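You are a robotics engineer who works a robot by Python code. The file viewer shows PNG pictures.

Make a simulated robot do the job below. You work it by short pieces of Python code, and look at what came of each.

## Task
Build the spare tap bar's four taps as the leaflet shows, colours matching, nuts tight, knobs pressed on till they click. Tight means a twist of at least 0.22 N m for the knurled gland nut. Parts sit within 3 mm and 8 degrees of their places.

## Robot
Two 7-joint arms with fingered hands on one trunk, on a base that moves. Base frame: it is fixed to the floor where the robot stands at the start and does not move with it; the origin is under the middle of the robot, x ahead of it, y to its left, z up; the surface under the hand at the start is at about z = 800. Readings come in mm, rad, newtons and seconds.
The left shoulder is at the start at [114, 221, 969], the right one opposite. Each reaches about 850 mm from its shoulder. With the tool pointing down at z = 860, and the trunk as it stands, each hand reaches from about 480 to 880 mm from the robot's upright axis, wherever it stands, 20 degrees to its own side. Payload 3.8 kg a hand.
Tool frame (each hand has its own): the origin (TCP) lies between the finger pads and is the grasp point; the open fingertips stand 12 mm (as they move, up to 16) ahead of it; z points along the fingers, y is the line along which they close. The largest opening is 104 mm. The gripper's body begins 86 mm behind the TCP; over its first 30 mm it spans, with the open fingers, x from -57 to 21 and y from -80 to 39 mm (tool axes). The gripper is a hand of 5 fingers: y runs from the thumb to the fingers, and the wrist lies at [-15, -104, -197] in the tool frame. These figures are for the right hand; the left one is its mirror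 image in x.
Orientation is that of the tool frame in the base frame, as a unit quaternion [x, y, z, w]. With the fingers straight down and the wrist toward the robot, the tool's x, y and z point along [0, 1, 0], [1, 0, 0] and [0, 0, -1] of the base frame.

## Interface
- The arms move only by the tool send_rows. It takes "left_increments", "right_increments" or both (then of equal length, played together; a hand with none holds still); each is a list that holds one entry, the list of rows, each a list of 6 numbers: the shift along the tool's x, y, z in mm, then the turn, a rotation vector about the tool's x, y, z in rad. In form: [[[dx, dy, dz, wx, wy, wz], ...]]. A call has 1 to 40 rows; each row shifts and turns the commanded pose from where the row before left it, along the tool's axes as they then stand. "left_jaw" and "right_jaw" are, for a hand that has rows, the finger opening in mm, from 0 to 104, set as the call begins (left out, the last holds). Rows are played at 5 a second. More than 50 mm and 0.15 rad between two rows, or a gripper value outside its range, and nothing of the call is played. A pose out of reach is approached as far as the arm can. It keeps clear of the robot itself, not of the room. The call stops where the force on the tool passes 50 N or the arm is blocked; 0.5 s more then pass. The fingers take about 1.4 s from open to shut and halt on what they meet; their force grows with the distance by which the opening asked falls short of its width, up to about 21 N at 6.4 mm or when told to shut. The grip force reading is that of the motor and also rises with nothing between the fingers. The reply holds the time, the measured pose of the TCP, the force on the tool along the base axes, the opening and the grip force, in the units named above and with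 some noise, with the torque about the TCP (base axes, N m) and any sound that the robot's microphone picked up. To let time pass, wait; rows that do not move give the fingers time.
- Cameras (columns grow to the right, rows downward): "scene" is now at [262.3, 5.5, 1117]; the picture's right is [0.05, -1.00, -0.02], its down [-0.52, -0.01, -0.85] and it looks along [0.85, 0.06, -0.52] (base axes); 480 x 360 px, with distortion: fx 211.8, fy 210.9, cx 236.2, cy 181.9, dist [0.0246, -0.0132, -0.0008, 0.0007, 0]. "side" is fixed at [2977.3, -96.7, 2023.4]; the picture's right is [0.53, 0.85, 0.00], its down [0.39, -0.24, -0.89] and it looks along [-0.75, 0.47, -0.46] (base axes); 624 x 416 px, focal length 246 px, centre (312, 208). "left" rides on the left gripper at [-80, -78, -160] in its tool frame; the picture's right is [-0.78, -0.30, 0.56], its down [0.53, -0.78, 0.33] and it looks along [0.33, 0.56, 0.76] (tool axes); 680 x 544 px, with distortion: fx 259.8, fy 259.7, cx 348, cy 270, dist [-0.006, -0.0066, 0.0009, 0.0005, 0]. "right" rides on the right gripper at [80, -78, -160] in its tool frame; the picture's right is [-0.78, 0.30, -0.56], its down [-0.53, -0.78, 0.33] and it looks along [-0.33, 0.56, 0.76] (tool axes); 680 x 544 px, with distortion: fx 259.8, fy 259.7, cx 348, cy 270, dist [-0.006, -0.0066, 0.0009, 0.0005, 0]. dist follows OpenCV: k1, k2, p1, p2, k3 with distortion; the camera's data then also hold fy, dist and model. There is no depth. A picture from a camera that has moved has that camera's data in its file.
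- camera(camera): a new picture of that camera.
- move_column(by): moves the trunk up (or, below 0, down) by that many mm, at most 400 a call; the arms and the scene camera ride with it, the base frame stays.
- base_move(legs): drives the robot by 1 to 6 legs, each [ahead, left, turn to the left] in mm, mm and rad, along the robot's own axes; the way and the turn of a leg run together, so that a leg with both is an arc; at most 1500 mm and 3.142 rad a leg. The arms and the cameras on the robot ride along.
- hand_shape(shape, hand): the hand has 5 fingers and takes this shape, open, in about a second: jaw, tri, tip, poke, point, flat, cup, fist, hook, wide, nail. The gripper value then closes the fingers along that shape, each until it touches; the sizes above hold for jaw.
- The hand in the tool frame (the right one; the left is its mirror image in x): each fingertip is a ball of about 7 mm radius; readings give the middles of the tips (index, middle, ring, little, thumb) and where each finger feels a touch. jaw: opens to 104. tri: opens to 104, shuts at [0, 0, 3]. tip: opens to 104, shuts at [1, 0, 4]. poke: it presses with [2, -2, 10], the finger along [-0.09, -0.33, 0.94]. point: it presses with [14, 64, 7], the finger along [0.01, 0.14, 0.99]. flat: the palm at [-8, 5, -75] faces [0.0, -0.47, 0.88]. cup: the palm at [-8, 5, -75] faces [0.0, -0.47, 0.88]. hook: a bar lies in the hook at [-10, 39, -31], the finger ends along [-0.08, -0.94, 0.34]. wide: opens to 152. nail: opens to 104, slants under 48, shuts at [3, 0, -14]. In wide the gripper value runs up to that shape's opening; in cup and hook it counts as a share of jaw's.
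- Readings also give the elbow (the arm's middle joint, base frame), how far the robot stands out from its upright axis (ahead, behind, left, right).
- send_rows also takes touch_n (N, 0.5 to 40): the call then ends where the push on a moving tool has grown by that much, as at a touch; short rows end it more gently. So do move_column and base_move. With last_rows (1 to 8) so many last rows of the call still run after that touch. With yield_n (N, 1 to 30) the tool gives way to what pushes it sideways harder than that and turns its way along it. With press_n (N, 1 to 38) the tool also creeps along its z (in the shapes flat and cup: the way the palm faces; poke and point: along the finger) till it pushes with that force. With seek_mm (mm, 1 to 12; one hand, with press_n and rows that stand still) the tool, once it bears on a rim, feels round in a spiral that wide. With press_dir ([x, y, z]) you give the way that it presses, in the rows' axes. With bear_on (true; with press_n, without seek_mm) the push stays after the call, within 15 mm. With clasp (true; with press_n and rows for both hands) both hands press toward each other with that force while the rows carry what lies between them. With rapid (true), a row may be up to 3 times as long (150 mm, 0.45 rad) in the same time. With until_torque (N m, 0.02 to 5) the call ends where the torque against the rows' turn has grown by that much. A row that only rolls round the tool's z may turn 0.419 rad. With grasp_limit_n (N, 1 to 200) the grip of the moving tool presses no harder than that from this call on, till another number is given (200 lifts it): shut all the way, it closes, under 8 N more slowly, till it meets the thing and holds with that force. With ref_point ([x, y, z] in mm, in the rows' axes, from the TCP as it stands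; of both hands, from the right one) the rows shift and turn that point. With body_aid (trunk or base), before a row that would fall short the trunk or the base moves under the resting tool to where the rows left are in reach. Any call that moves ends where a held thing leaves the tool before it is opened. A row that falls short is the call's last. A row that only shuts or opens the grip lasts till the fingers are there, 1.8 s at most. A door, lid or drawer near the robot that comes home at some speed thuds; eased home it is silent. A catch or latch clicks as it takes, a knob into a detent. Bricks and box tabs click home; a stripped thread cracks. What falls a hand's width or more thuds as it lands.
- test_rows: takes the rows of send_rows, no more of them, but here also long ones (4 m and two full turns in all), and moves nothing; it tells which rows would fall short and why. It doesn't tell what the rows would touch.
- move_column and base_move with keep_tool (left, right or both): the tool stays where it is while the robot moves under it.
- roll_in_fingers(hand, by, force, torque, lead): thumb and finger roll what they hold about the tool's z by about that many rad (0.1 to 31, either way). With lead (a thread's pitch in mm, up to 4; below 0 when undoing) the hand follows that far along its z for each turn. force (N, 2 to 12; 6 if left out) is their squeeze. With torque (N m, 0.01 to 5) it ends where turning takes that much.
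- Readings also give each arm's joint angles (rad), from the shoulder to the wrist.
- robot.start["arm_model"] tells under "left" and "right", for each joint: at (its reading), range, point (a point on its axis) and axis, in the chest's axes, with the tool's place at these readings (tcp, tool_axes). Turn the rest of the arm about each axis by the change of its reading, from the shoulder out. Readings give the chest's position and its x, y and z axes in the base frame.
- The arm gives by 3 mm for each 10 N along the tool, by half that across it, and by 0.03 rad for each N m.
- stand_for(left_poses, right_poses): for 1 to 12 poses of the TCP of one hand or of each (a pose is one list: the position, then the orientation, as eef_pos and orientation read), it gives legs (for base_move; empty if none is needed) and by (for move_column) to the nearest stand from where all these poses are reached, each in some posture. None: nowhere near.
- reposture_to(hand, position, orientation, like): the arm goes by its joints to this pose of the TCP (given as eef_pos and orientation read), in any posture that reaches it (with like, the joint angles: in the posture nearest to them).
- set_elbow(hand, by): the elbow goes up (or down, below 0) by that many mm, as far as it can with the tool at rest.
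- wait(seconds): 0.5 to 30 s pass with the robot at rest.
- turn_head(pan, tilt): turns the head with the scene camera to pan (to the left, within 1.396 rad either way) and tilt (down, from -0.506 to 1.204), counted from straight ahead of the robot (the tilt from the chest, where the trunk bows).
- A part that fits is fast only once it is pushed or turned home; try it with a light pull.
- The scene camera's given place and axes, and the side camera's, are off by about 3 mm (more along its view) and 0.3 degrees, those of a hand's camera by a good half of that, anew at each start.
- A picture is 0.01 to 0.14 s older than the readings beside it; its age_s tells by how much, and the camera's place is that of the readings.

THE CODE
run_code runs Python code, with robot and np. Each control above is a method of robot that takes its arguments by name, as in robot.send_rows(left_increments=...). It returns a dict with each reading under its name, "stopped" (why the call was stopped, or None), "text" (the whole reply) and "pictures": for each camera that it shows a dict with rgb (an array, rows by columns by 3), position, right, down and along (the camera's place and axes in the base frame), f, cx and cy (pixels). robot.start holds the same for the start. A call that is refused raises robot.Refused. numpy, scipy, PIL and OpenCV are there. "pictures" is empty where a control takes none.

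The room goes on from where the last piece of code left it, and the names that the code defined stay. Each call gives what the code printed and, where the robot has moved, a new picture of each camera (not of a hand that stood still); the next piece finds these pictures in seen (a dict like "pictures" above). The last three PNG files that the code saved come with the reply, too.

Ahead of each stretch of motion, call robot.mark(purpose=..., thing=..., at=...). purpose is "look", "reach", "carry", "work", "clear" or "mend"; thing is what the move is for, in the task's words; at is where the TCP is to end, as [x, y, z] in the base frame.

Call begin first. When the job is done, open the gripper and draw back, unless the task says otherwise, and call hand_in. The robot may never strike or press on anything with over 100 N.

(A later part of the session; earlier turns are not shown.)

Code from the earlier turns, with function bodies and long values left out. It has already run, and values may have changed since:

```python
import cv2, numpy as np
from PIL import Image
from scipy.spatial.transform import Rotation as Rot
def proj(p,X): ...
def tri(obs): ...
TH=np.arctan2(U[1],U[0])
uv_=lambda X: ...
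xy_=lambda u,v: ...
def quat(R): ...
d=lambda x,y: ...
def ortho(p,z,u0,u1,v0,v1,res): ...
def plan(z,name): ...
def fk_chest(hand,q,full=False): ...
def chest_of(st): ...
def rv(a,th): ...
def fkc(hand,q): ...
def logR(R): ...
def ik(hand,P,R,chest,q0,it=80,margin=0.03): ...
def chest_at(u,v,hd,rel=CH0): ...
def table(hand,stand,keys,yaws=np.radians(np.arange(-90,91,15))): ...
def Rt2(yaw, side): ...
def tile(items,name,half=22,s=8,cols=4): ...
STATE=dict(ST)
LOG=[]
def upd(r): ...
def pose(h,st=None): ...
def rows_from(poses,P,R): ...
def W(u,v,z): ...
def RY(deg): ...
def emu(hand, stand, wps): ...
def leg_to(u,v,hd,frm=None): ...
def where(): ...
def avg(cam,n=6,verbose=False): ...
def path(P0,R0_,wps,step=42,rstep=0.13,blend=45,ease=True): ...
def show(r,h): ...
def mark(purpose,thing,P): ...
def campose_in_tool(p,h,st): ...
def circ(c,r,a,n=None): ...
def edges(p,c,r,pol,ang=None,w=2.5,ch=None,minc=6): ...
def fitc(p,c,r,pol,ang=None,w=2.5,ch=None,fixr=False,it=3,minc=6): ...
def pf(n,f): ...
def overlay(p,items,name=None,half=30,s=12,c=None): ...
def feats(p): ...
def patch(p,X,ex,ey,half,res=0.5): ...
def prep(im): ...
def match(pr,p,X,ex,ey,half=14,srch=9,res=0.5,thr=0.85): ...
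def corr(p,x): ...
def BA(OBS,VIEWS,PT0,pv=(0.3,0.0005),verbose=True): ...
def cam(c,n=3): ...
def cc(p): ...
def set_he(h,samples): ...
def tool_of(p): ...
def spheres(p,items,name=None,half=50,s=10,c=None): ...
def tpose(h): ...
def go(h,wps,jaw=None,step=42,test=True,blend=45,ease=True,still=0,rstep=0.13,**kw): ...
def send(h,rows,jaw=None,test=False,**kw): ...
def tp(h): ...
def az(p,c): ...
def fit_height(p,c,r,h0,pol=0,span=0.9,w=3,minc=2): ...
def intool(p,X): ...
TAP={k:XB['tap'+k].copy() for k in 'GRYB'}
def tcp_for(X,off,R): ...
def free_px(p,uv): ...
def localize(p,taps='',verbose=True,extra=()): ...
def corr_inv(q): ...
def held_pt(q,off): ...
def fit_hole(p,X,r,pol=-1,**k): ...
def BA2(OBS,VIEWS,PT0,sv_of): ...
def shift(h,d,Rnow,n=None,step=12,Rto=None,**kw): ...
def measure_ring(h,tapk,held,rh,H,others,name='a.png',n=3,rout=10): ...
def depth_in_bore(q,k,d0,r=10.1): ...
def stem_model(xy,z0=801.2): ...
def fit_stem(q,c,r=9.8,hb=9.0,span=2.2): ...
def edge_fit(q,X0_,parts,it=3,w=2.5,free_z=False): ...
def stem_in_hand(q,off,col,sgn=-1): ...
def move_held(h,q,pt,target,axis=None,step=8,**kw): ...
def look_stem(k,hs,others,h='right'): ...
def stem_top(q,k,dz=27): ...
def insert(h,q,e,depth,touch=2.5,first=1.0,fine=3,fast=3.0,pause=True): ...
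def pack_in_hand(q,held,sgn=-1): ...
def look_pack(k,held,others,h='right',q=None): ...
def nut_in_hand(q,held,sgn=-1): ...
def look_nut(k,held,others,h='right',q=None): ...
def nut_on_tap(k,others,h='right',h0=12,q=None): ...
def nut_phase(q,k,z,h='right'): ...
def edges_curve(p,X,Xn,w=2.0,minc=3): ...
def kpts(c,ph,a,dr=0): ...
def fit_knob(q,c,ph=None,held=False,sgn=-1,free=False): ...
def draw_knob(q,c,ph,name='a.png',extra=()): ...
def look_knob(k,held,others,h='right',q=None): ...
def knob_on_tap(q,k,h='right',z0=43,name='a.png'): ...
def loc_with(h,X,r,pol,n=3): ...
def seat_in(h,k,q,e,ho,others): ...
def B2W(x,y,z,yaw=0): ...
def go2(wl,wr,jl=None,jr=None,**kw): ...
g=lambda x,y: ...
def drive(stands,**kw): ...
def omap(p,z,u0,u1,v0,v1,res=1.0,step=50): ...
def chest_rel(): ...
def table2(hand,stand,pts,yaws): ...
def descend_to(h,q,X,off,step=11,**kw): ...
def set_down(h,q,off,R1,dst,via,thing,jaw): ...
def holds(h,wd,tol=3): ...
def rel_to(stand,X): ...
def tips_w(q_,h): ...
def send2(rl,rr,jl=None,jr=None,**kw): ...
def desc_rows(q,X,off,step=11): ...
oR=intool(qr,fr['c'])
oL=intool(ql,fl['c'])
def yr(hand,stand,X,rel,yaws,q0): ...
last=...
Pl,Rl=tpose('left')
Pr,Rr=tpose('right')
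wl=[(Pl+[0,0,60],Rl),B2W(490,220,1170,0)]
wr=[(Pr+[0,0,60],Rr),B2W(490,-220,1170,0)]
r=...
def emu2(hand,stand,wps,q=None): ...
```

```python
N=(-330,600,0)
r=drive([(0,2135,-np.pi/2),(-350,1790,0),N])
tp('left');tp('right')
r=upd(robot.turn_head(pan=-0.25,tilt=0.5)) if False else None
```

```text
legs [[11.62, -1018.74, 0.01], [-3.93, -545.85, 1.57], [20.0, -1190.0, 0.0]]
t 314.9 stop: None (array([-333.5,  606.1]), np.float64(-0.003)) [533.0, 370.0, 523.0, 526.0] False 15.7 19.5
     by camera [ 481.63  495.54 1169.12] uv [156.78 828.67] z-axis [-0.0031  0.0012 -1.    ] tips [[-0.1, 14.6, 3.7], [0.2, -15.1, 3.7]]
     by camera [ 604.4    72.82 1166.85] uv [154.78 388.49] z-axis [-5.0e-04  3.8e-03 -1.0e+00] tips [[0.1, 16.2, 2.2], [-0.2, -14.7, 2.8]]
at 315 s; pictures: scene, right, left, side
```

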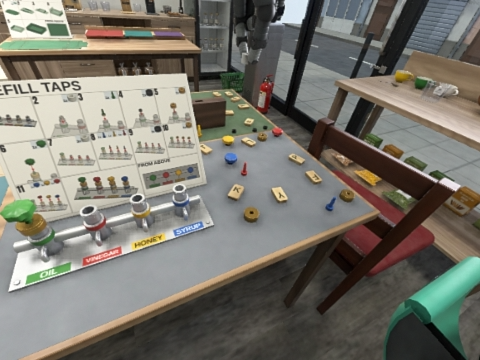

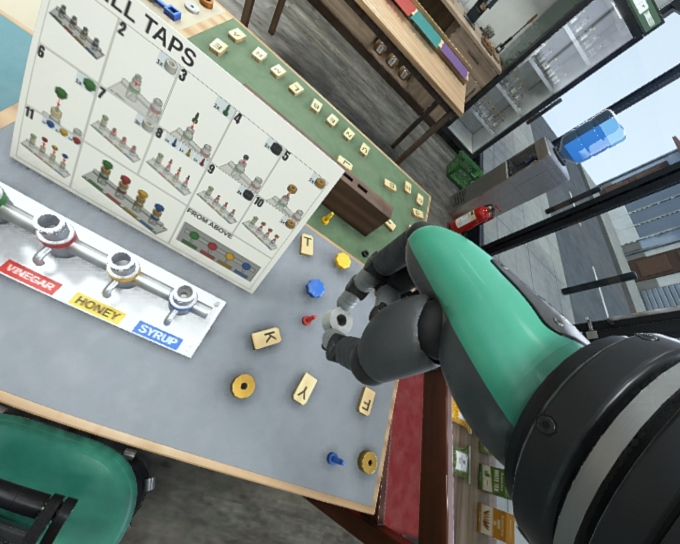

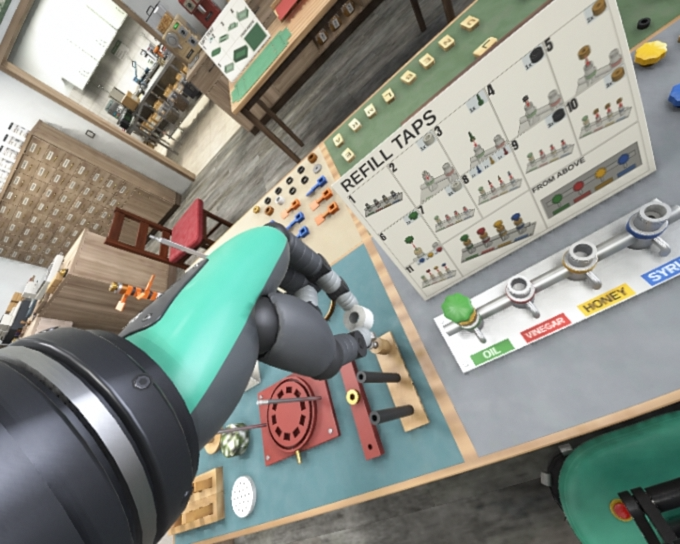

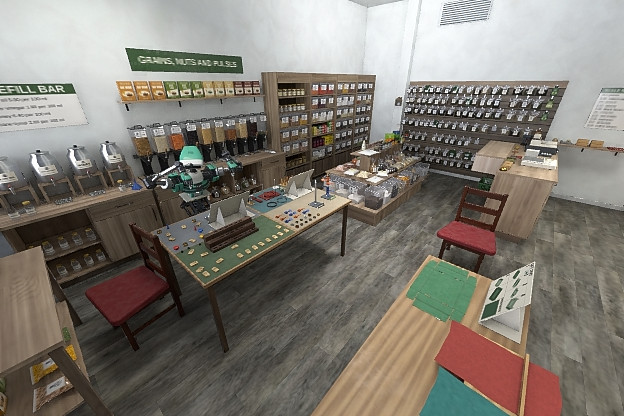

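```python
qr=localize(cam('right',4),'RYB');ql=localize(cam('left',4),'RYB')
ims=[]
for q_,o_,h in ((ql,oL,'left'),(qr,oR,'right')):
    f=fitc(q_,held_pt(q_,o_),4.2,-1,w=3);print(h,np.round(intool(q_,f['c']),2),'was',np.round(o_,2),'r %.2f res %.2f'%(f['r'],f['res']))
    ims.append(overlay(q_,[(f['c'],10),(f['c']-[0,0,12],10),(f['c'],4.2)],half=30,s=12))
Image.fromarray(np.hstack(ims)).save('a.png')
```

```text
mouth R [561.11 376.01 887.8 ] r 9.89 res 0.14 n 72
  mouth Y [586.54 289.38 887.8 ] r 9.92 res 0.14 n 72
  mouth B [611.83 203.11 887.8 ] r 9.83 res 0.14 n 72
  located with 127 points, med px 0.09 tool shift [-1.14  1.08  1.32] z-axis [-4.0e-04  3.9e-03 -1.0e+00]
  mouth R [561.01 376.12 887.8 ] r 9.97 res 0.12 n 72
  mouth Y [586.46 289.62 887.8 ] r 10.07 res 0.12 n 72
  mouth B [611.88 202.96 887.8 ] r 10.20 res 0.10 n 72
  located with 122 points, med px 0.10 tool shift [-0.75  0.66  0.32] z-axis [-0.0024  0.0015 -1.    ]
left [-0.22  1.52  2.24] was [-0.43  0.97  2.24] r 4.28 res 0.07
right [-1.31  2.62  2.6 ] was [-0.33  2.06  2.6 ] r 4.29 res 0.08
at 315 s; pictures: a.png
```

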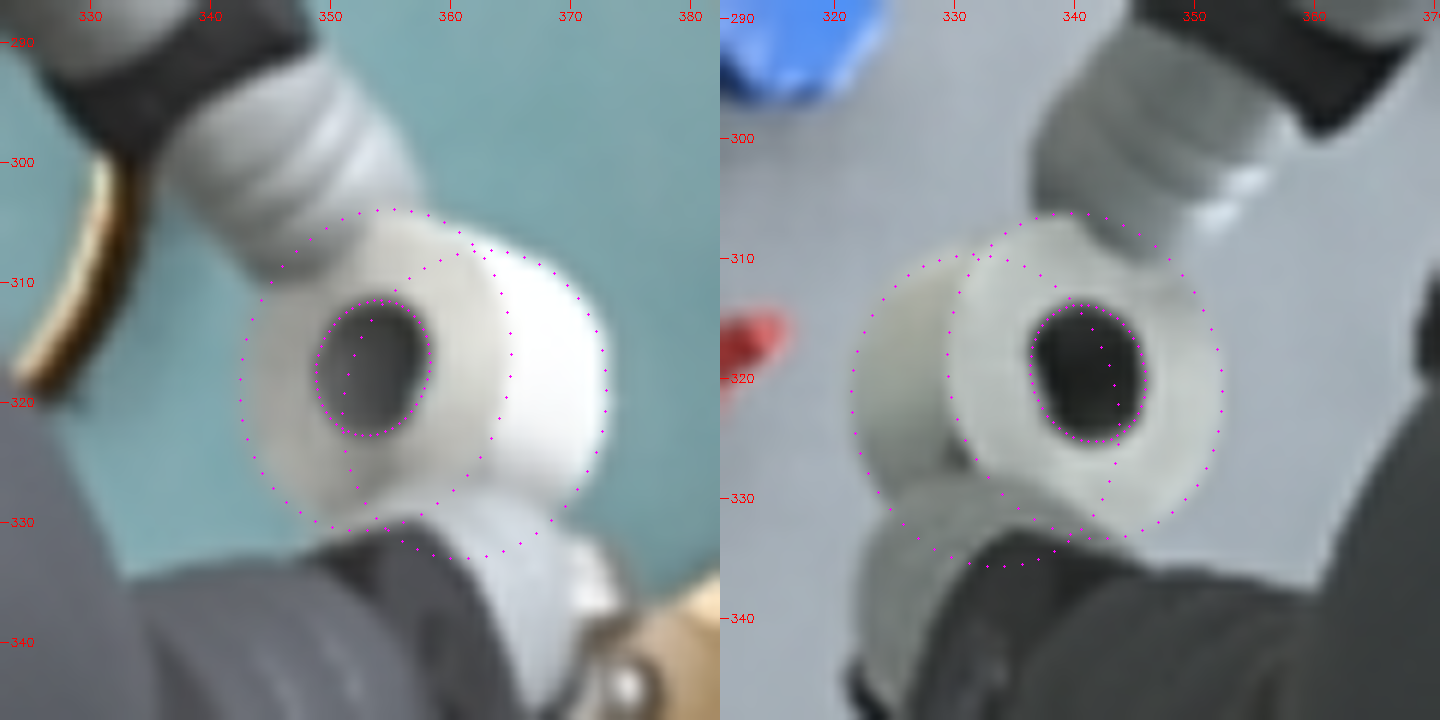

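```python
oL=np.array([-0.4,1.2,1.9]);oR=np.array([-0.7,2.0,1.6])
RL=RY(-20);Rp=RY(30)
Pg=tcp_for(TAP['R']+[0,0,12+7],oL,RL);mark('carry','white seat',Pg)
r=go2([(Pg+[0,0,60],RL),(Pg,RL)],[(W(180,470,1010),RY(25))])
ql,e,R_,hoL=measure_ring('left','R',oL,4.2,12,'YB')
qr=localize(cam('right',4),'YB')
c=held_pt(ql,hoL)
overlay(qr,[(c,10),(c-[0,0,12],10),(c,4.2),(TAP['R'],10.3,(0,255,0))],'b.png',half=30,s=14)
```

```text
t 317.2 left stop: None | xyz [560.8 379.2 907.1] uv [199.8 694.7] yaw -20.0 z-axis [-0.003  0.003 -1.   ] | F [-0.5, 0.1, 0.4] T [0.0, -0.01, -0.02] | w 15.7 g 6.6
   > left_touch: [[-1.4, 9.5, 4.1], -, -, -, [-1.0, -9.6, 2.7]]
   > right_touch: [[0.1, 10.8, 2.9], -, -, -, [-1.6, -7.6, 3.7]]
   > left joints allow a turn about the tool's z of: [3.316, -2.443]
   > right joints allow a turn about the tool's z of: [5.934, -0.349]
t 317.2 right stop: None | xyz [ 604.3  160.4 1012.8] uv [179.5 472.5] yaw 24.9 z-axis [-0.007 -0.006 -1.   ] | F [-0.6, 0.8, -0.7] T [0.02, -0.04, 0.03] | w 19.5 g 4.2
   > left_touch: [[-1.4, 9.5, 4.1], -, -, -, [-1.0, -9.6, 2.7]]
   > right_touch: [[0.1, 10.8, 2.9], -, -, -, [-1.6, -7.6, 3.7]]
   > left joints allow a turn about the tool's z of: [3.316, -2.443]
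   > right joints allow a turn about the tool's z of: [5.934, -0.349]
  mouth Y [586.36 289.63 887.8 ] r 10.20 res 0.07 n 72
  mouth B [611.82 203.05 887.8 ] r 10.26 res 0.06 n 72
  located with 85 points, med px 0.16 tool shift [-1.6   0.92  1.55] z-axis [ 0.0015  0.0014 -1.    ]
  held hole r 4.27 res 0.08 in tool [-0.44  1.42  1.9 ] | underside - mouth [-0.14  2.58  6.64] uv [0.6  2.52]
  mouth Y [586.58 289.5  887.8 ] r 9.84 res 0.11 n 72
  mouth B [612.   203.11 887.8 ] r 10.02 res 0.09 n 70
  located with 96 points, med px 0.09 tool shift [-0.69  0.55 -0.17] z-axis [-0.0048 -0.0025 -1.    ]
at 317 s; pictures: scene, right, left, side, a.png, b.png
```

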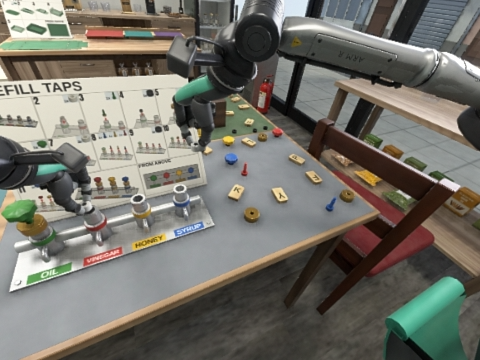

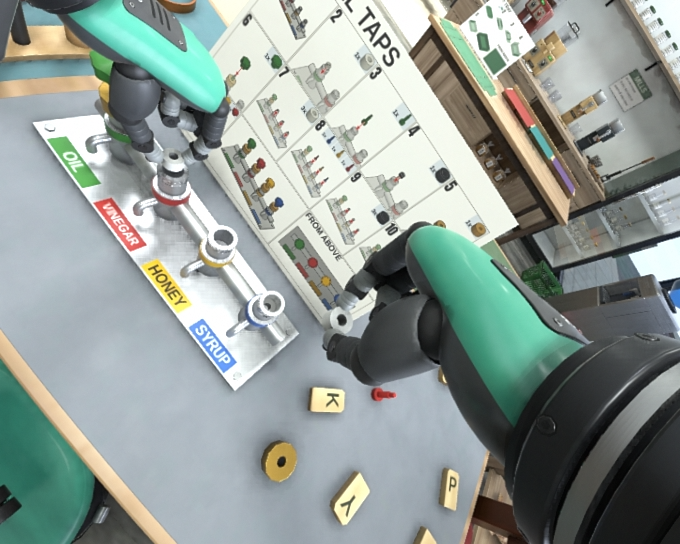

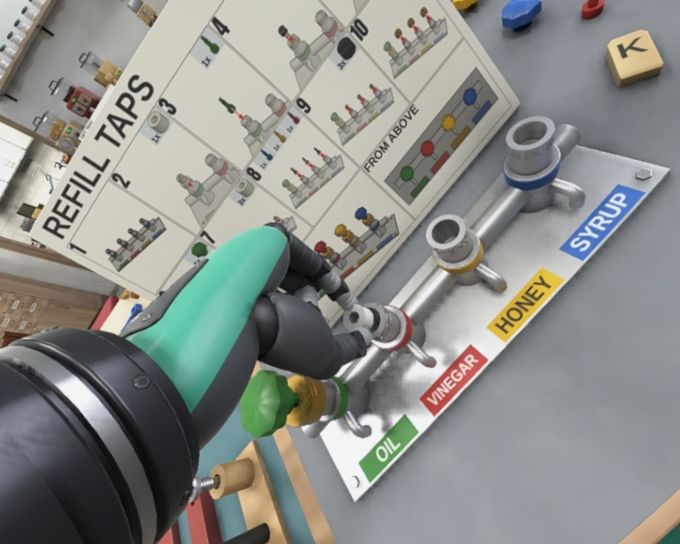

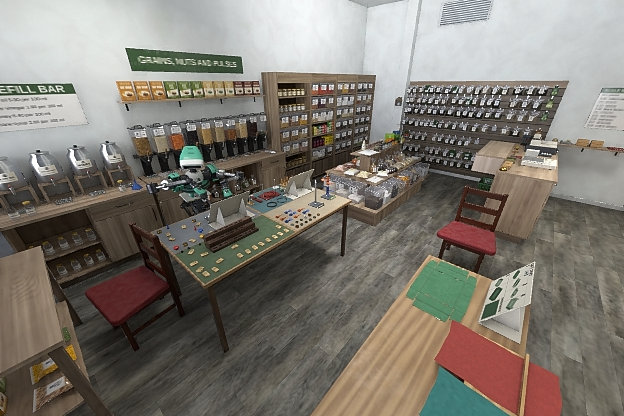

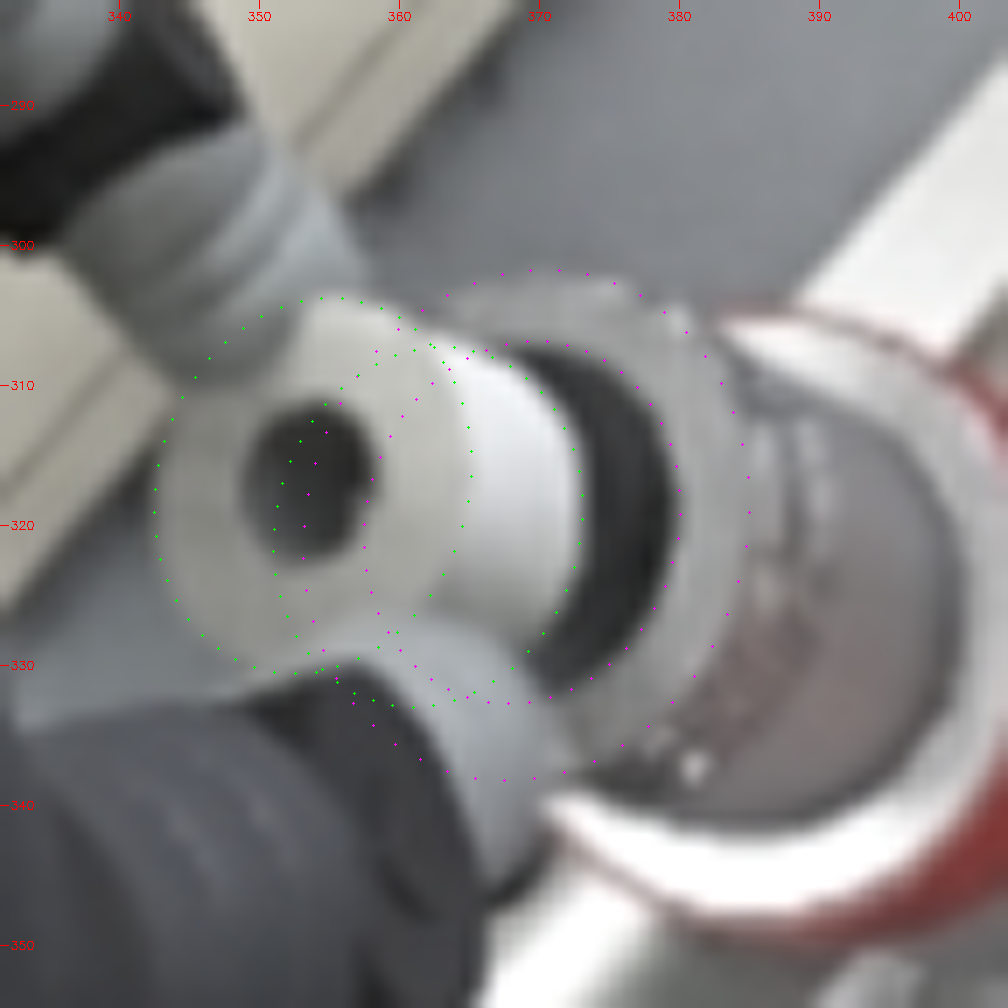

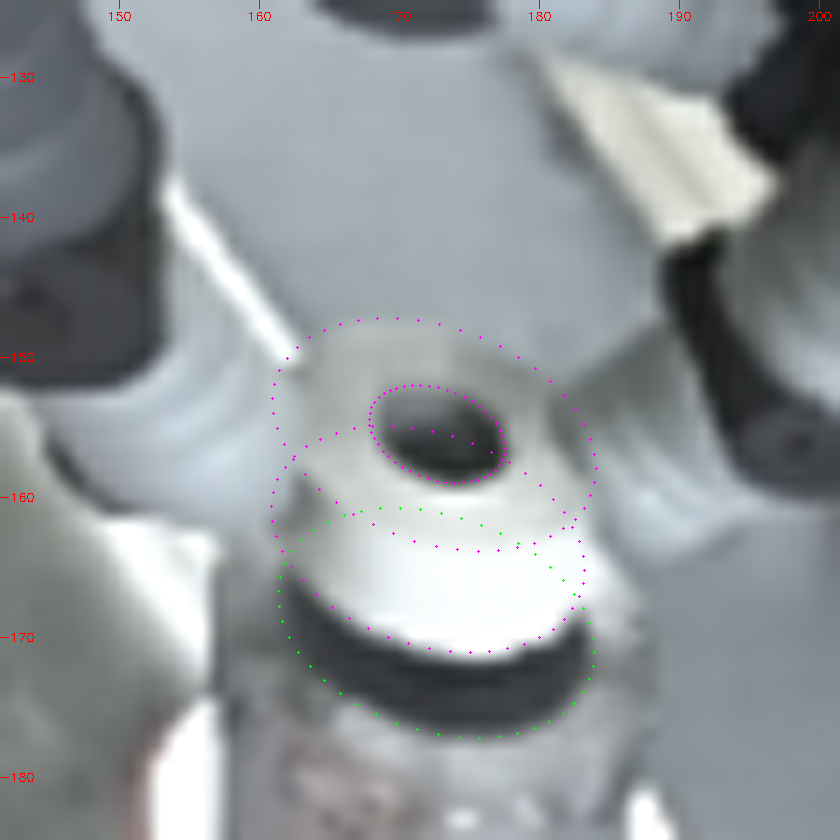

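```python
ql,e,R_,hoL=seat_in('left','R',ql,e,hoL,'YB')
qr=localize(cam('right',4),'YB');c=held_pt(ql,hoL)
overlay(qr,[(c,10),(c-[0,0,12],10),(c,4.2),(TAP['R'],10.3,(0,255,0))],'b.png',half=30,s=14)
```

```text
t 318.2 left stop: None | xyz [560.5 375.5 902.8] uv [198.4 691.2] yaw -20.0 z-axis [ 0.     0.003 -1.   ] | F [-0.2, -0.6, -0.9] T [-0.01, 0.0, 0.04] | w 15.7 g 7.0
   > left_touch: [[-0.9, 10.3, 4.0], -, -, -, [-0.7, -10.3, 2.5]]
   > right_touch: [[-0.5, 10.6, 2.5], -, -, -, [-0.9, -7.9, 3.0]]
   > left joints allow a turn about the tool's z of: [3.316, -2.443]
     by camera [559.18 375.56 903.72] uv [197.17 691.63] z-axis [ 6.0e-04  2.8e-03 -1.0e+00] tips [[-0.1, 14.6, 3.7], [0.2, -15.1, 3.7]]
  mouth Y [586.38 289.67 887.8 ] r 10.22 res 0.07 n 72
  mouth B [611.84 203.08 887.8 ] r 10.27 res 0.07 n 72
  located with 82 points, med px 0.16 tool shift [-0.49  0.24 -0.56] z-axis [ 0.0021  0.0015 -1.    ]
  held hole r 4.28 res 0.07 in tool [-0.44  1.43  1.9 ] | underside - mouth [-1.02 -0.74  1.46] uv [-1.19 -0.42]
t 318.6 left stop: None | xyz [561.8 377.3 902.3] uv [200.2 692.6] yaw -20.0 z-axis [ 0.     0.003 -1.   ] | F [0.1, -0.2, 0.1] T [0.02, -0.01, 0.03] | w 15.7 g 7.0
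   > left_touch: [[-1.9, 10.3, 3.8], -, -, -, [-1.1, -10.4, 3.3]]
   > right_touch: [[-0.2, 11.8, 2.8], -, -, -, [-1.4, -7.9, 2.5]]
   > left joints allow a turn about the tool's z of: [3.316, -2.443]
     by camera [561.61 376.65 901.64] uv [199.81 691.99] z-axis [-3.0e-04  1.3e-03 -1.0e+00] tips [[-0.1, 14.6, 3.7], [0.2, -15.1, 3.7]]
  mouth Y [586.38 289.69 887.8 ] r 10.23 res 0.07 n 72
  mouth B [611.81 203.04 887.8 ] r 10.26 res 0.06 n 72
  located with 82 points, med px 0.16 tool shift [-1.55  0.07  1.22] z-axis [ 0.002   0.0013 -1.    ]
  held hole r 4.29 res 0.07 in tool [-0.44  1.43  1.9 ] | underside - mouth [0.34 0.19 1.16] uv [0.38 0.08]
t 320.2 left stop: None | xyz [562.2 376.  899.4] uv [200.2 691.2] yaw -20.0 z-axis [ 0.     0.003 -1.   ] | F [-0.4, -0.4, 0.4] T [-0.04, 0.0, -0.01] | w 15.7 g 7.1
   > left_touch: [[-1.3, 10.4, 3.9], -, -, -, [-0.6, -10.2, 3.2]]
   > right_touch: [[0.3, 11.3, 4.3], -, -, -, [-0.4, -8.3, 3.9]]
   > left joints allow a turn about the tool's z of: [3.316, -2.443]
     by camera [560.52 375.46 898.7 ] uv [198.43 691.16] z-axis [ 0.0011  0.0021 -1.    ] tips [[-0.1, 14.6, 3.7], [0.2, -15.1, 3.7]]
  mouth Y [586.37 289.71 887.8 ] r 10.23 res 0.06 n 72
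  mouth B [611.81 203.1  887.8 ] r 10.27 res 0.07 n 72
  located with 79 points, med px 0.16 tool shift [-0.62  0.63  0.42] z-axis [ 0.0019  0.0012 -1.    ]
  held hole r 4.27 res 0.07 in tool [-0.34  1.51  1.9 ] | underside - mouth [ 0.26 -0.34 -2.58] uv [ 0.15 -0.4 ]
  mouth Y [586.62 289.5  887.8 ] r 9.85 res 0.12 n 72
  mouth B [611.97 203.15 887.8 ] r 10.05 res 0.11 n 69
  located with 96 points, med px 0.10 tool shift [-0.76  0.42 -0.16] z-axis [-0.0046 -0.0014 -1.    ]
at 320 s; pictures: scene, right, left, side, a.png, b.png
```

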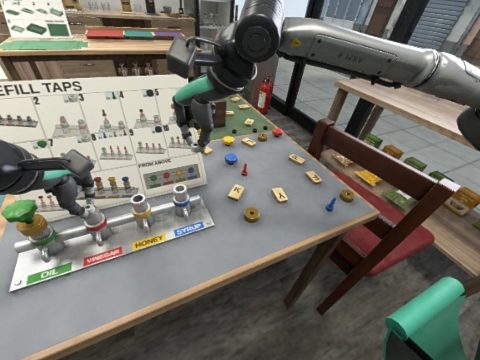

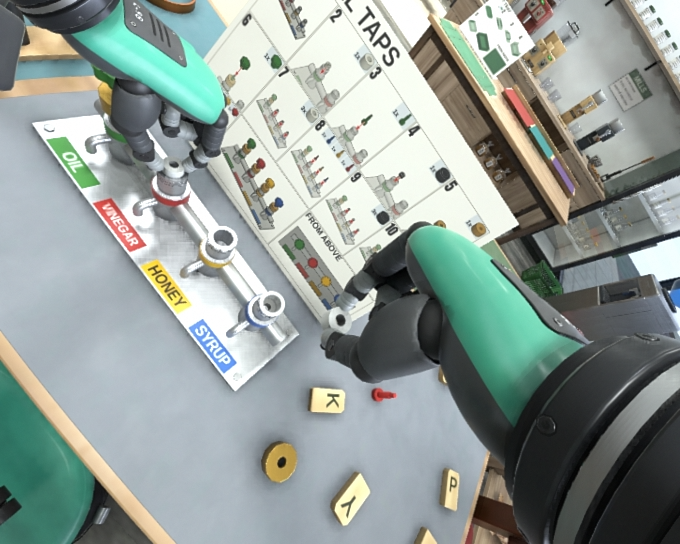

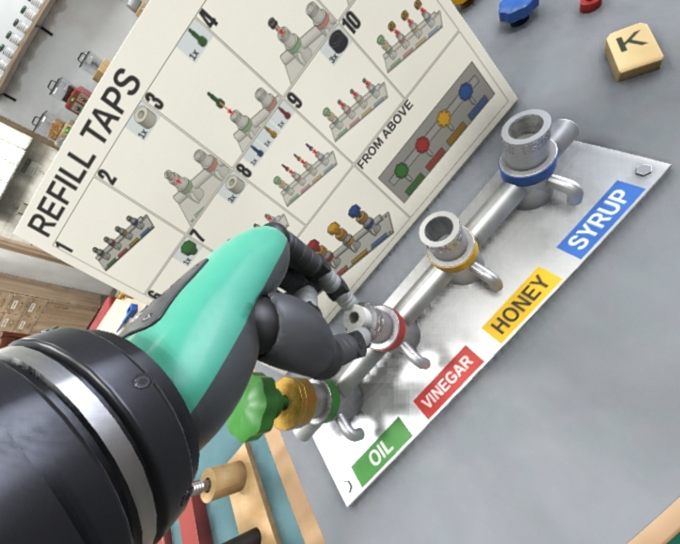

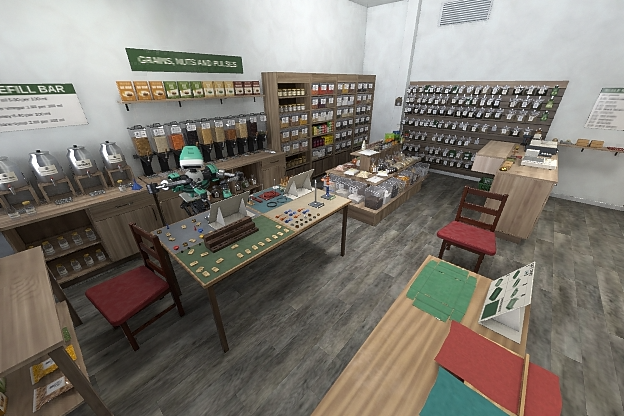

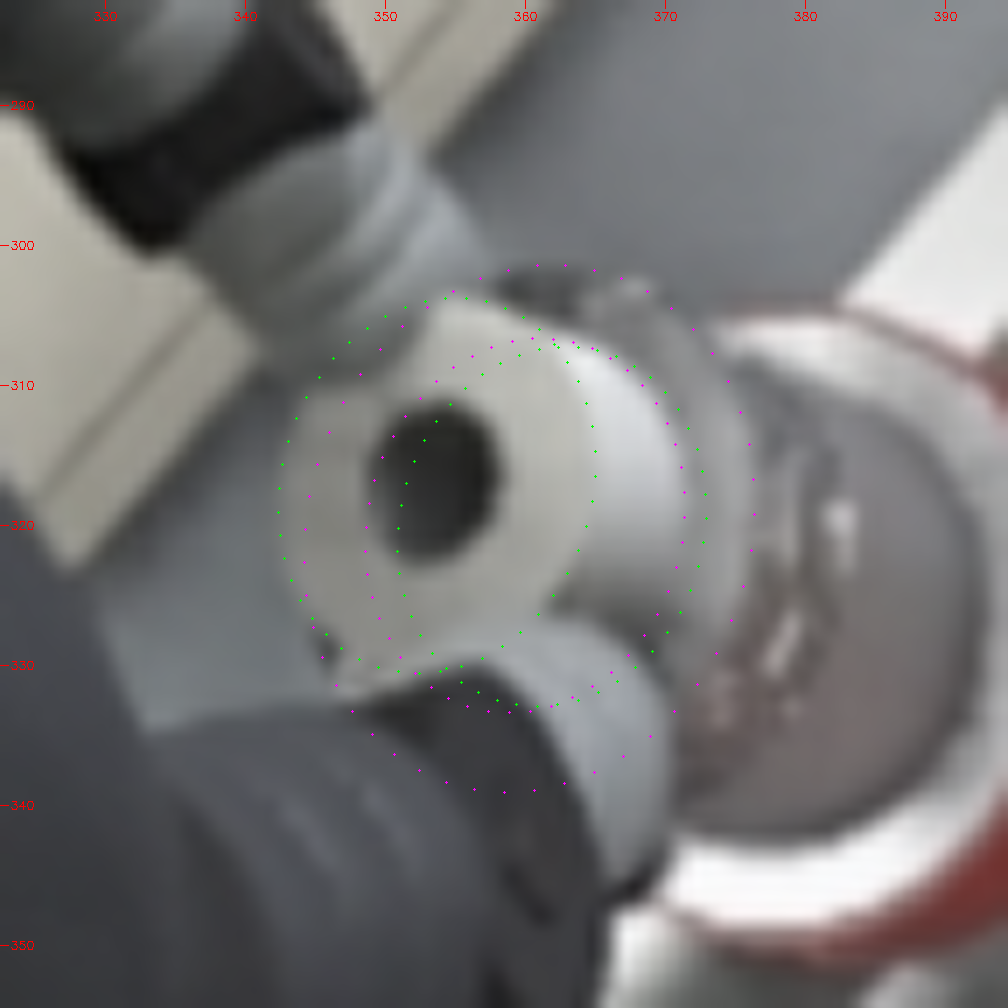

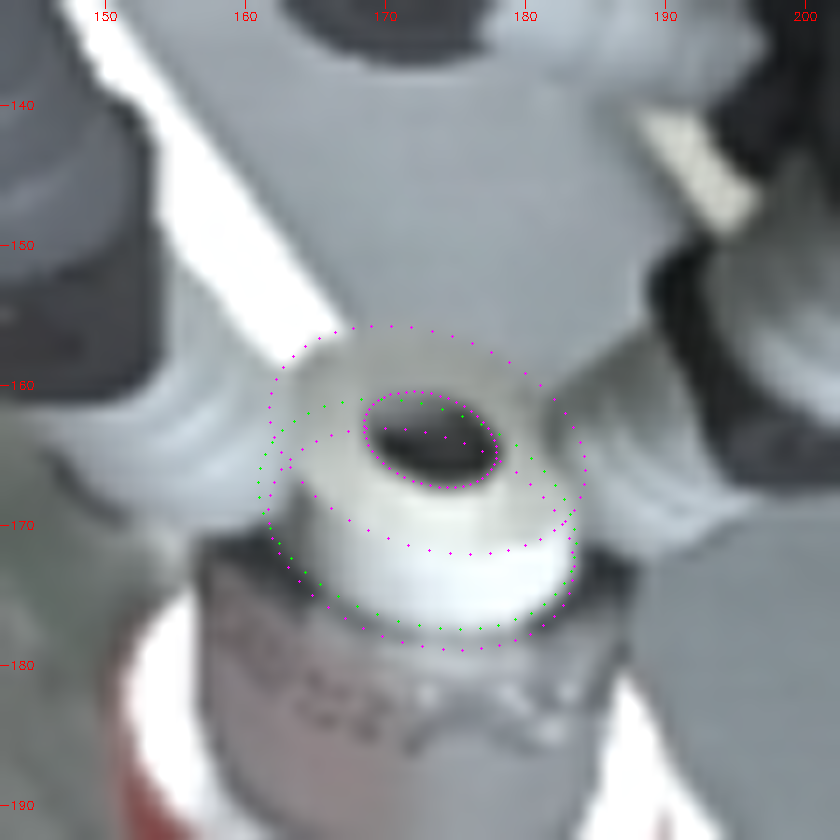

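```python
mark('clear','white seat',tpose('left')[0])
r=send('left',[[0]*6],jaw=32)
ql=localize(cam('left',4),'YB',verbose=False)
for k in 'RB':
    try: print(k,'seat top below the mouth %.1f'%depth_in_bore(ql,k,18.9))
    except Exception as ex: print(k,ex)
overlay(ql,[(TAP['R'],10.3),(TAP['R']-[0,0,18.5],10.1,(0,255,0))],'a.png',half=36,s=14)
```

```text
t 321.9 left stop: None | xyz [562.4 376.1 899. ] uv [200.4 691.2] yaw -20.0 z-axis [ 0.     0.003 -1.   ] | F [0.4, -0.5, 0.0] T [0.0, 0.0, -0.04] | w 32.1 g 0.1
   > left_mean force: [0.05, 0.09, 0.07]
   > right_mean force: [0.11, 0.04, 0.02]
   > right_touch: [[0.1, 12.2, 4.4], -, -, -, [-1.7, -7.7, 4.0]]
   > left joints allow a turn about the tool's z of: [3.316, -2.443]
     by camera [560.7  375.47 898.3 ] uv [198.61 691.12] z-axis [ 0.001  0.002 -1.   ] tips [[0.6, 22.4, 3.6], [0.0, -24.3, 3.9]]
R seat top below the mouth 18.9
B seat top below the mouth -0.2
at 322 s; pictures: scene, left, side, a.png
```

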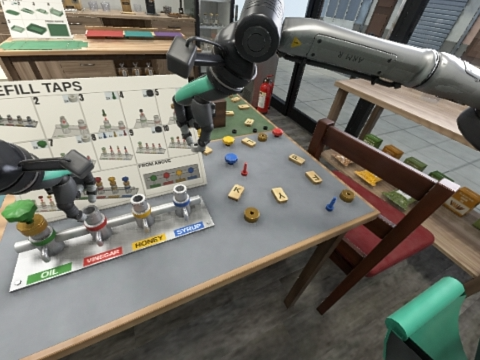

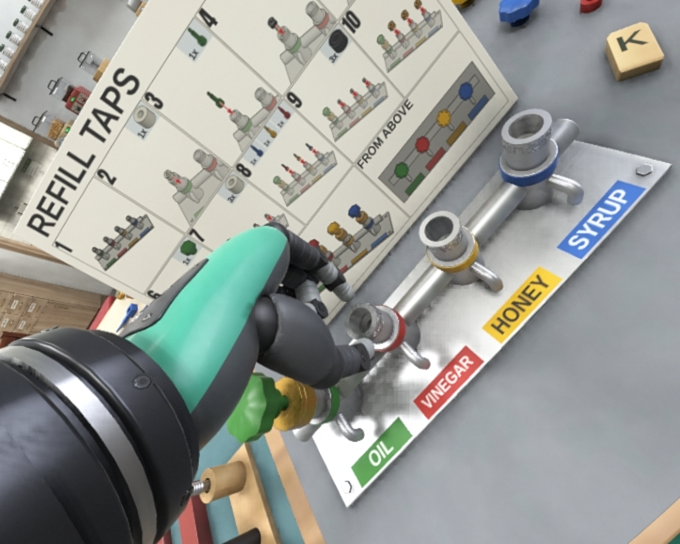

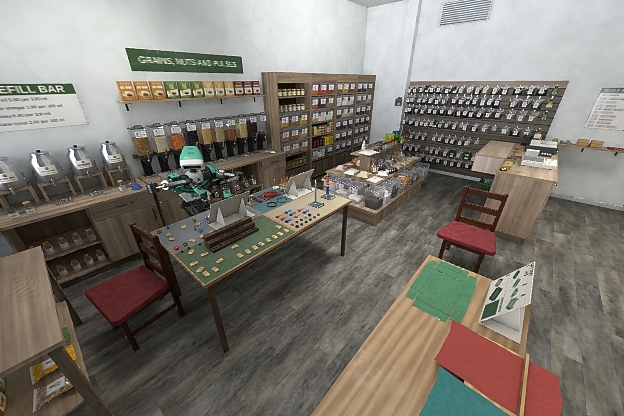

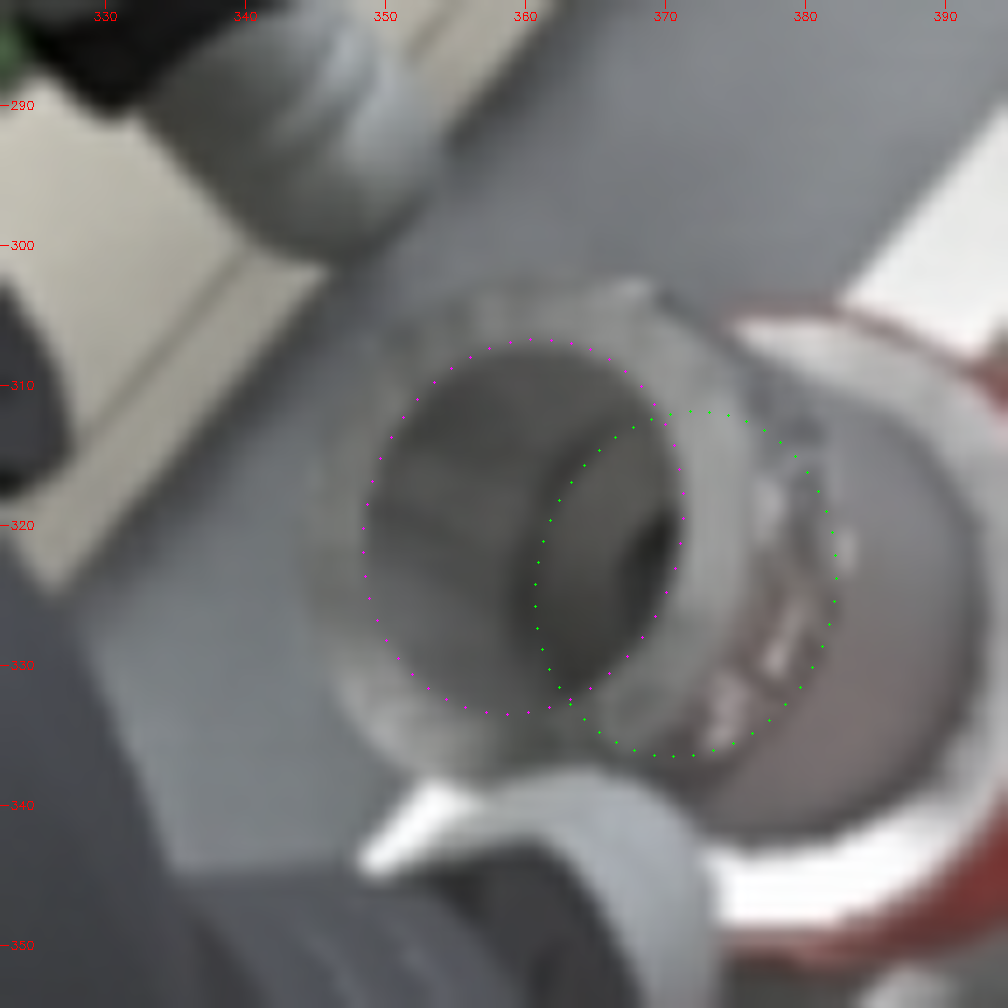

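```python
Pl,Rl=tpose('left')
Pg=tcp_for(TAP['Y']+[0,0,12+7],oR,Rp);mark('carry','white seat',Pg)
r=go2([(Pl+[0,0,85],Rl),(W(130,960,1030),RY(-20))],[(Pg+[0,0,55],Rp),(Pg,Rp)])
qr,e,R_,hoR=measure_ring('right','Y',oR,4.2,12,'RB')
ql=localize(cam('left',4),'RB')
c=held_pt(qr,hoR)
overlay(ql,[(c,10),(c-[0,0,12],10),(c,4.2),(TAP['Y'],10.3,(0,255,0))],'b.png',half=24,s=18)
try:
    f=fitc(ql,c,4.2,-1,w=2);X=tri([(qr,proj(qr,c)),(ql,proj(ql,f['c']))]);print(f['r'],f['res'],X, intool(qr,X[0] if isinstance(X,tuple) else X))
except Exception as ex: print(ex)
```

```text
t 324.6 left stop: None | xyz [ 418.4  615.6 1029.9] uv [130.2 961.7] yaw -20.0 z-axis [ 0.     0.003 -1.   ] | F [-0.1, -0.2, 0.2] T [0.03, -0.01, 0.04] | w 32.3 g 0.1
   > right_touch: [[0.0, 11.9, 3.4], -, -, -, [-0.3, -7.3, 3.8]]
   > left joints allow a turn about the tool's z of: [1.745, -1.222]
   > right joints allow a turn about the tool's z of: [5.76, -0.349]
t 324.6 right stop: None | xyz [583.4 289.4 907.8] uv [196.  602.1] yaw 30.0 z-axis [ 0.004  0.    -1.   ] | F [-0.1, 0.7, 0.8] T [-0.04, 0.0, 0.0] | w 14.3 g 3.5
   > right_touch: [[0.0, 11.9, 3.4], -, -, -, [-0.3, -7.3, 3.8]]
   > left joints allow a turn about the tool's z of: [1.745, -1.222]
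   > right joints allow a turn about the tool's z of: [5.76, -0.349]
  mouth R [561.14 376.1  887.8 ] r 10.03 res 0.08 n 72
  mouth B [612.04 203.   887.8 ] r 10.26 res 0.08 n 72
  located with 77 points, med px 0.13 tool shift [ 0.01  0.92 -1.27] z-axis [ 0.0027  0.001  -1.    ]
  held hole r 4.26 res 0.08 in tool [-0.54  1.76  1.6 ] | underside - mouth [-1.63  0.88  5.5 ] uv [-1.32  1.3 ]
  mouth R [560.94 376.19 887.8 ] r 10.12 res 0.10 n 72
  mouth B [614.08 203.65 887.8 ] r 12.24 res 0.18 n 29
  located with 81 points, med px 0.11 tool shift [-0.49  0.72 -0.54] z-axis [ 2.8e-03  5.0e-04 -1.0e+00]
4.006637463501979 0.016942660002471133 (array([585.66377473, 290.31233184, 904.02044661]), [array([-0.1,  0.1]), array([-0.1, -0. ])]) [-1.1083228   2.28095572  2.87949848]
at 325 s; pictures: scene, right, left, side, a.png, b.png
```

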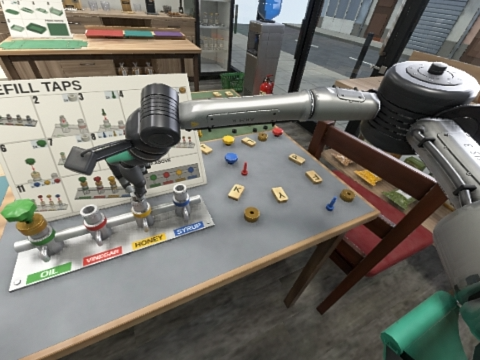

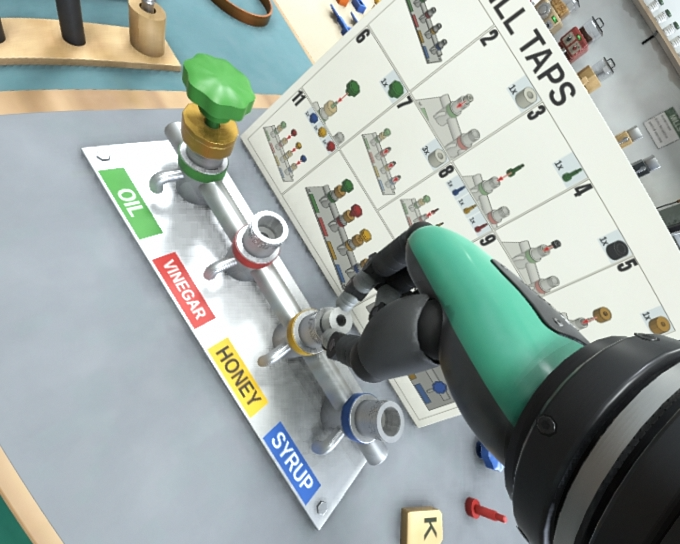

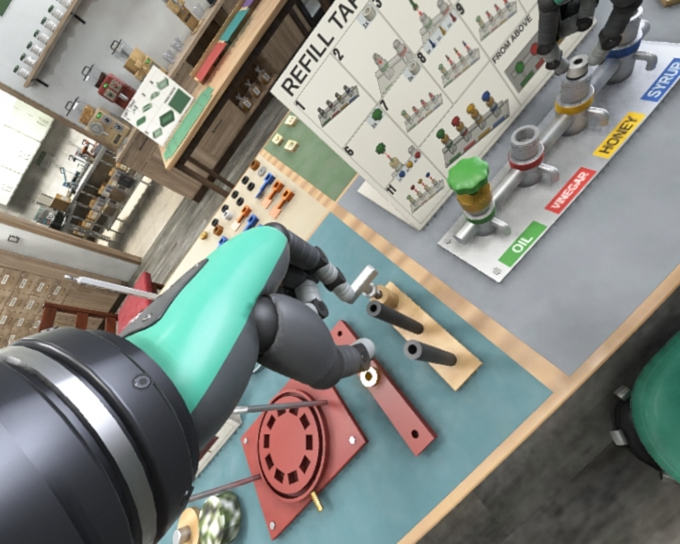

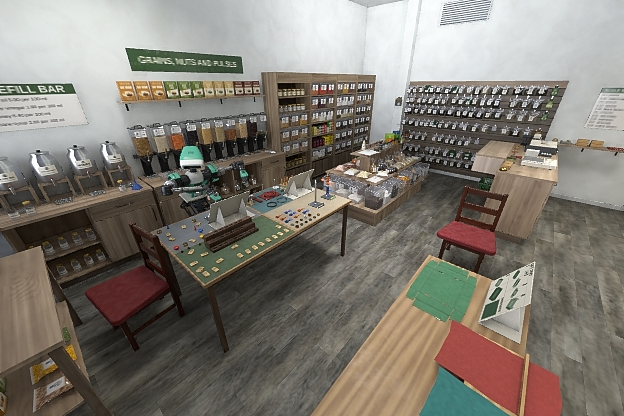

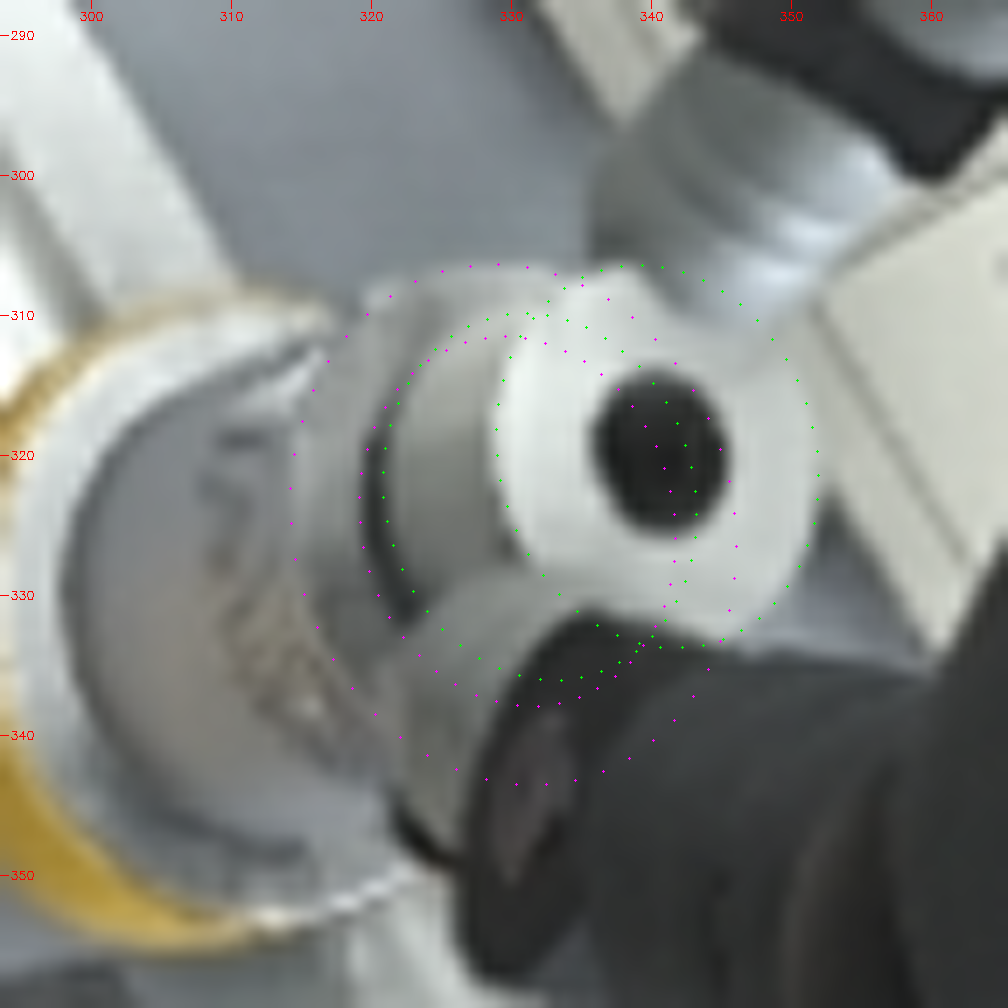

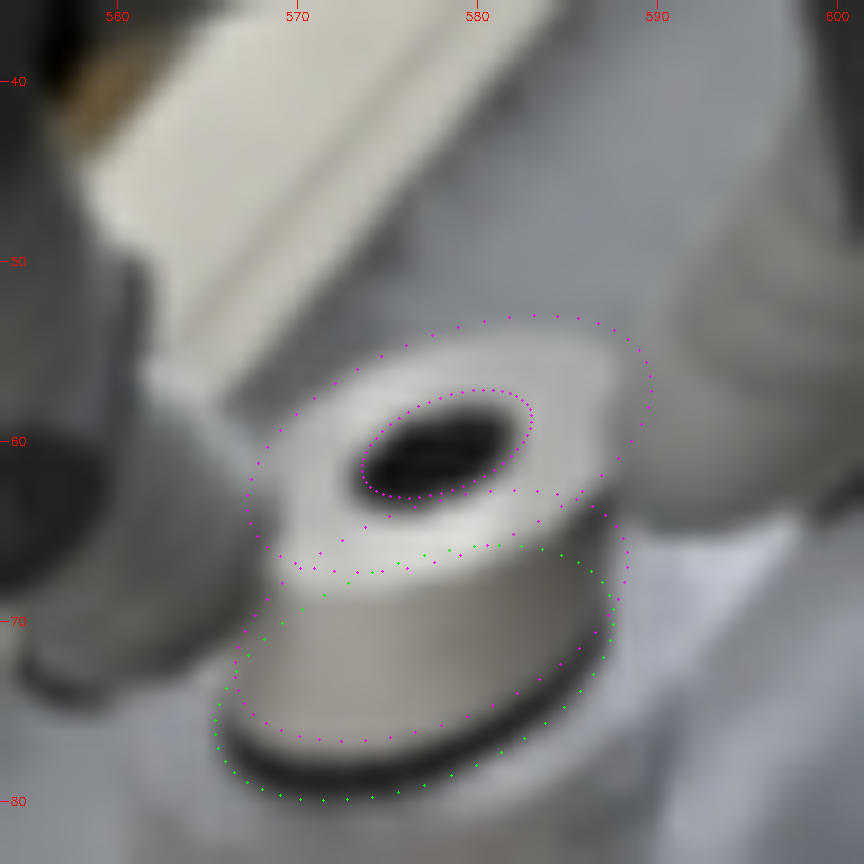

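```python
oR=np.array([-1.0,2.2,2.7])
qr,e,R_,hoR=measure_ring('right','Y',oR,4.2,12,'RB')
qr,e,R_,hoR=seat_in('right','Y',qr,e,hoR,'RB')
```

```text
mouth R [561.13 376.1  887.8 ] r 10.02 res 0.08 n 72
  mouth B [612.04 203.01 887.8 ] r 10.27 res 0.09 n 72
  located with 77 points, med px 0.13 tool shift [ 0.01  0.91 -1.27] z-axis [ 0.0027  0.001  -1.    ]
  held hole r 4.29 res 0.07 in tool [-1.08  2.28  2.7 ] | underside - mouth [-0.87  0.88  4.4 ] uv [-0.59  1.09]
t 325.0 right stop: None | xyz [584.7 288.5 904.9] uv [197.  600.9] yaw 30.0 z-axis [ 0.003  0.001 -1.   ] | F [0.4, 1.0, -0.2] T [0.02, -0.01, -0.01] | w 14.3 g 3.7
   > right_touch: [[0.4, 10.9, 4.3], -, -, -, [0.1, -8.4, 3.7]]
   > right joints allow a turn about the tool's z of: [5.76, -0.349]
     by camera [584.03 286.8  905.17] uv [195.86 599.47] z-axis [ 2.2e-03 -3.0e-04 -1.0e+00] tips [[0.6, 15.4, 3.8], [1.6, -14.3, 2.5]]
  mouth R [561.14 376.1  887.8 ] r 10.04 res 0.09 n 72
  mouth B [612.07 202.98 887.8 ] r 10.28 res 0.08 n 72
  located with 77 points, med px 0.14 tool shift [ 0.11  1.94 -0.96] z-axis [ 0.0022  0.001  -1.    ]
  held hole r 4.32 res 0.01 in tool [-0.94  2.24  2.7 ] | underside - mouth [-0.16  0.27  1.71] uv [-0.07  0.3 ]
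t 326.6 right stop: None | xyz [585.  288.1 900. ] uv [197.2 600.4] yaw 30.0 z-axis [ 0.002 -0.001 -1.   ] | F [-0.6, -0.4, -0.2] T [-0.05, 0.01, -0.01] | w 14.3 g 2.9
   > right_touch: [[-0.3, 10.8, 4.1], -, -, -, [0.5, -7.6, 3.9]]
   > right joints allow a turn about the tool's z of: [5.76, -0.349]
     by camera [585.77 288.14 900.16] uv [197.91 600.26] z-axis [ 0.0031  0.0022 -1.    ] tips [[0.6, 15.4, 3.8], [1.6, -14.3, 2.5]]
  mouth R [561.16 376.07 887.8 ] r 10.00 res 0.08 n 72
  mouth B [611.99 203.06 887.8 ] r 10.27 res 0.07 n 72
  located with 77 points, med px 0.14 tool shift [-1.04  0.49 -0.87] z-axis [ 2.1e-03  5.0e-04 -1.0e+00]
  held hole r 4.27 res 0.07 in tool [-0.89  2.1   2.7 ] | underside - mouth [ 0.3   0.08 -3.2 ] uv [ 0.31 -0.01]
at 327 s; pictures: scene, right, side, a.png
```

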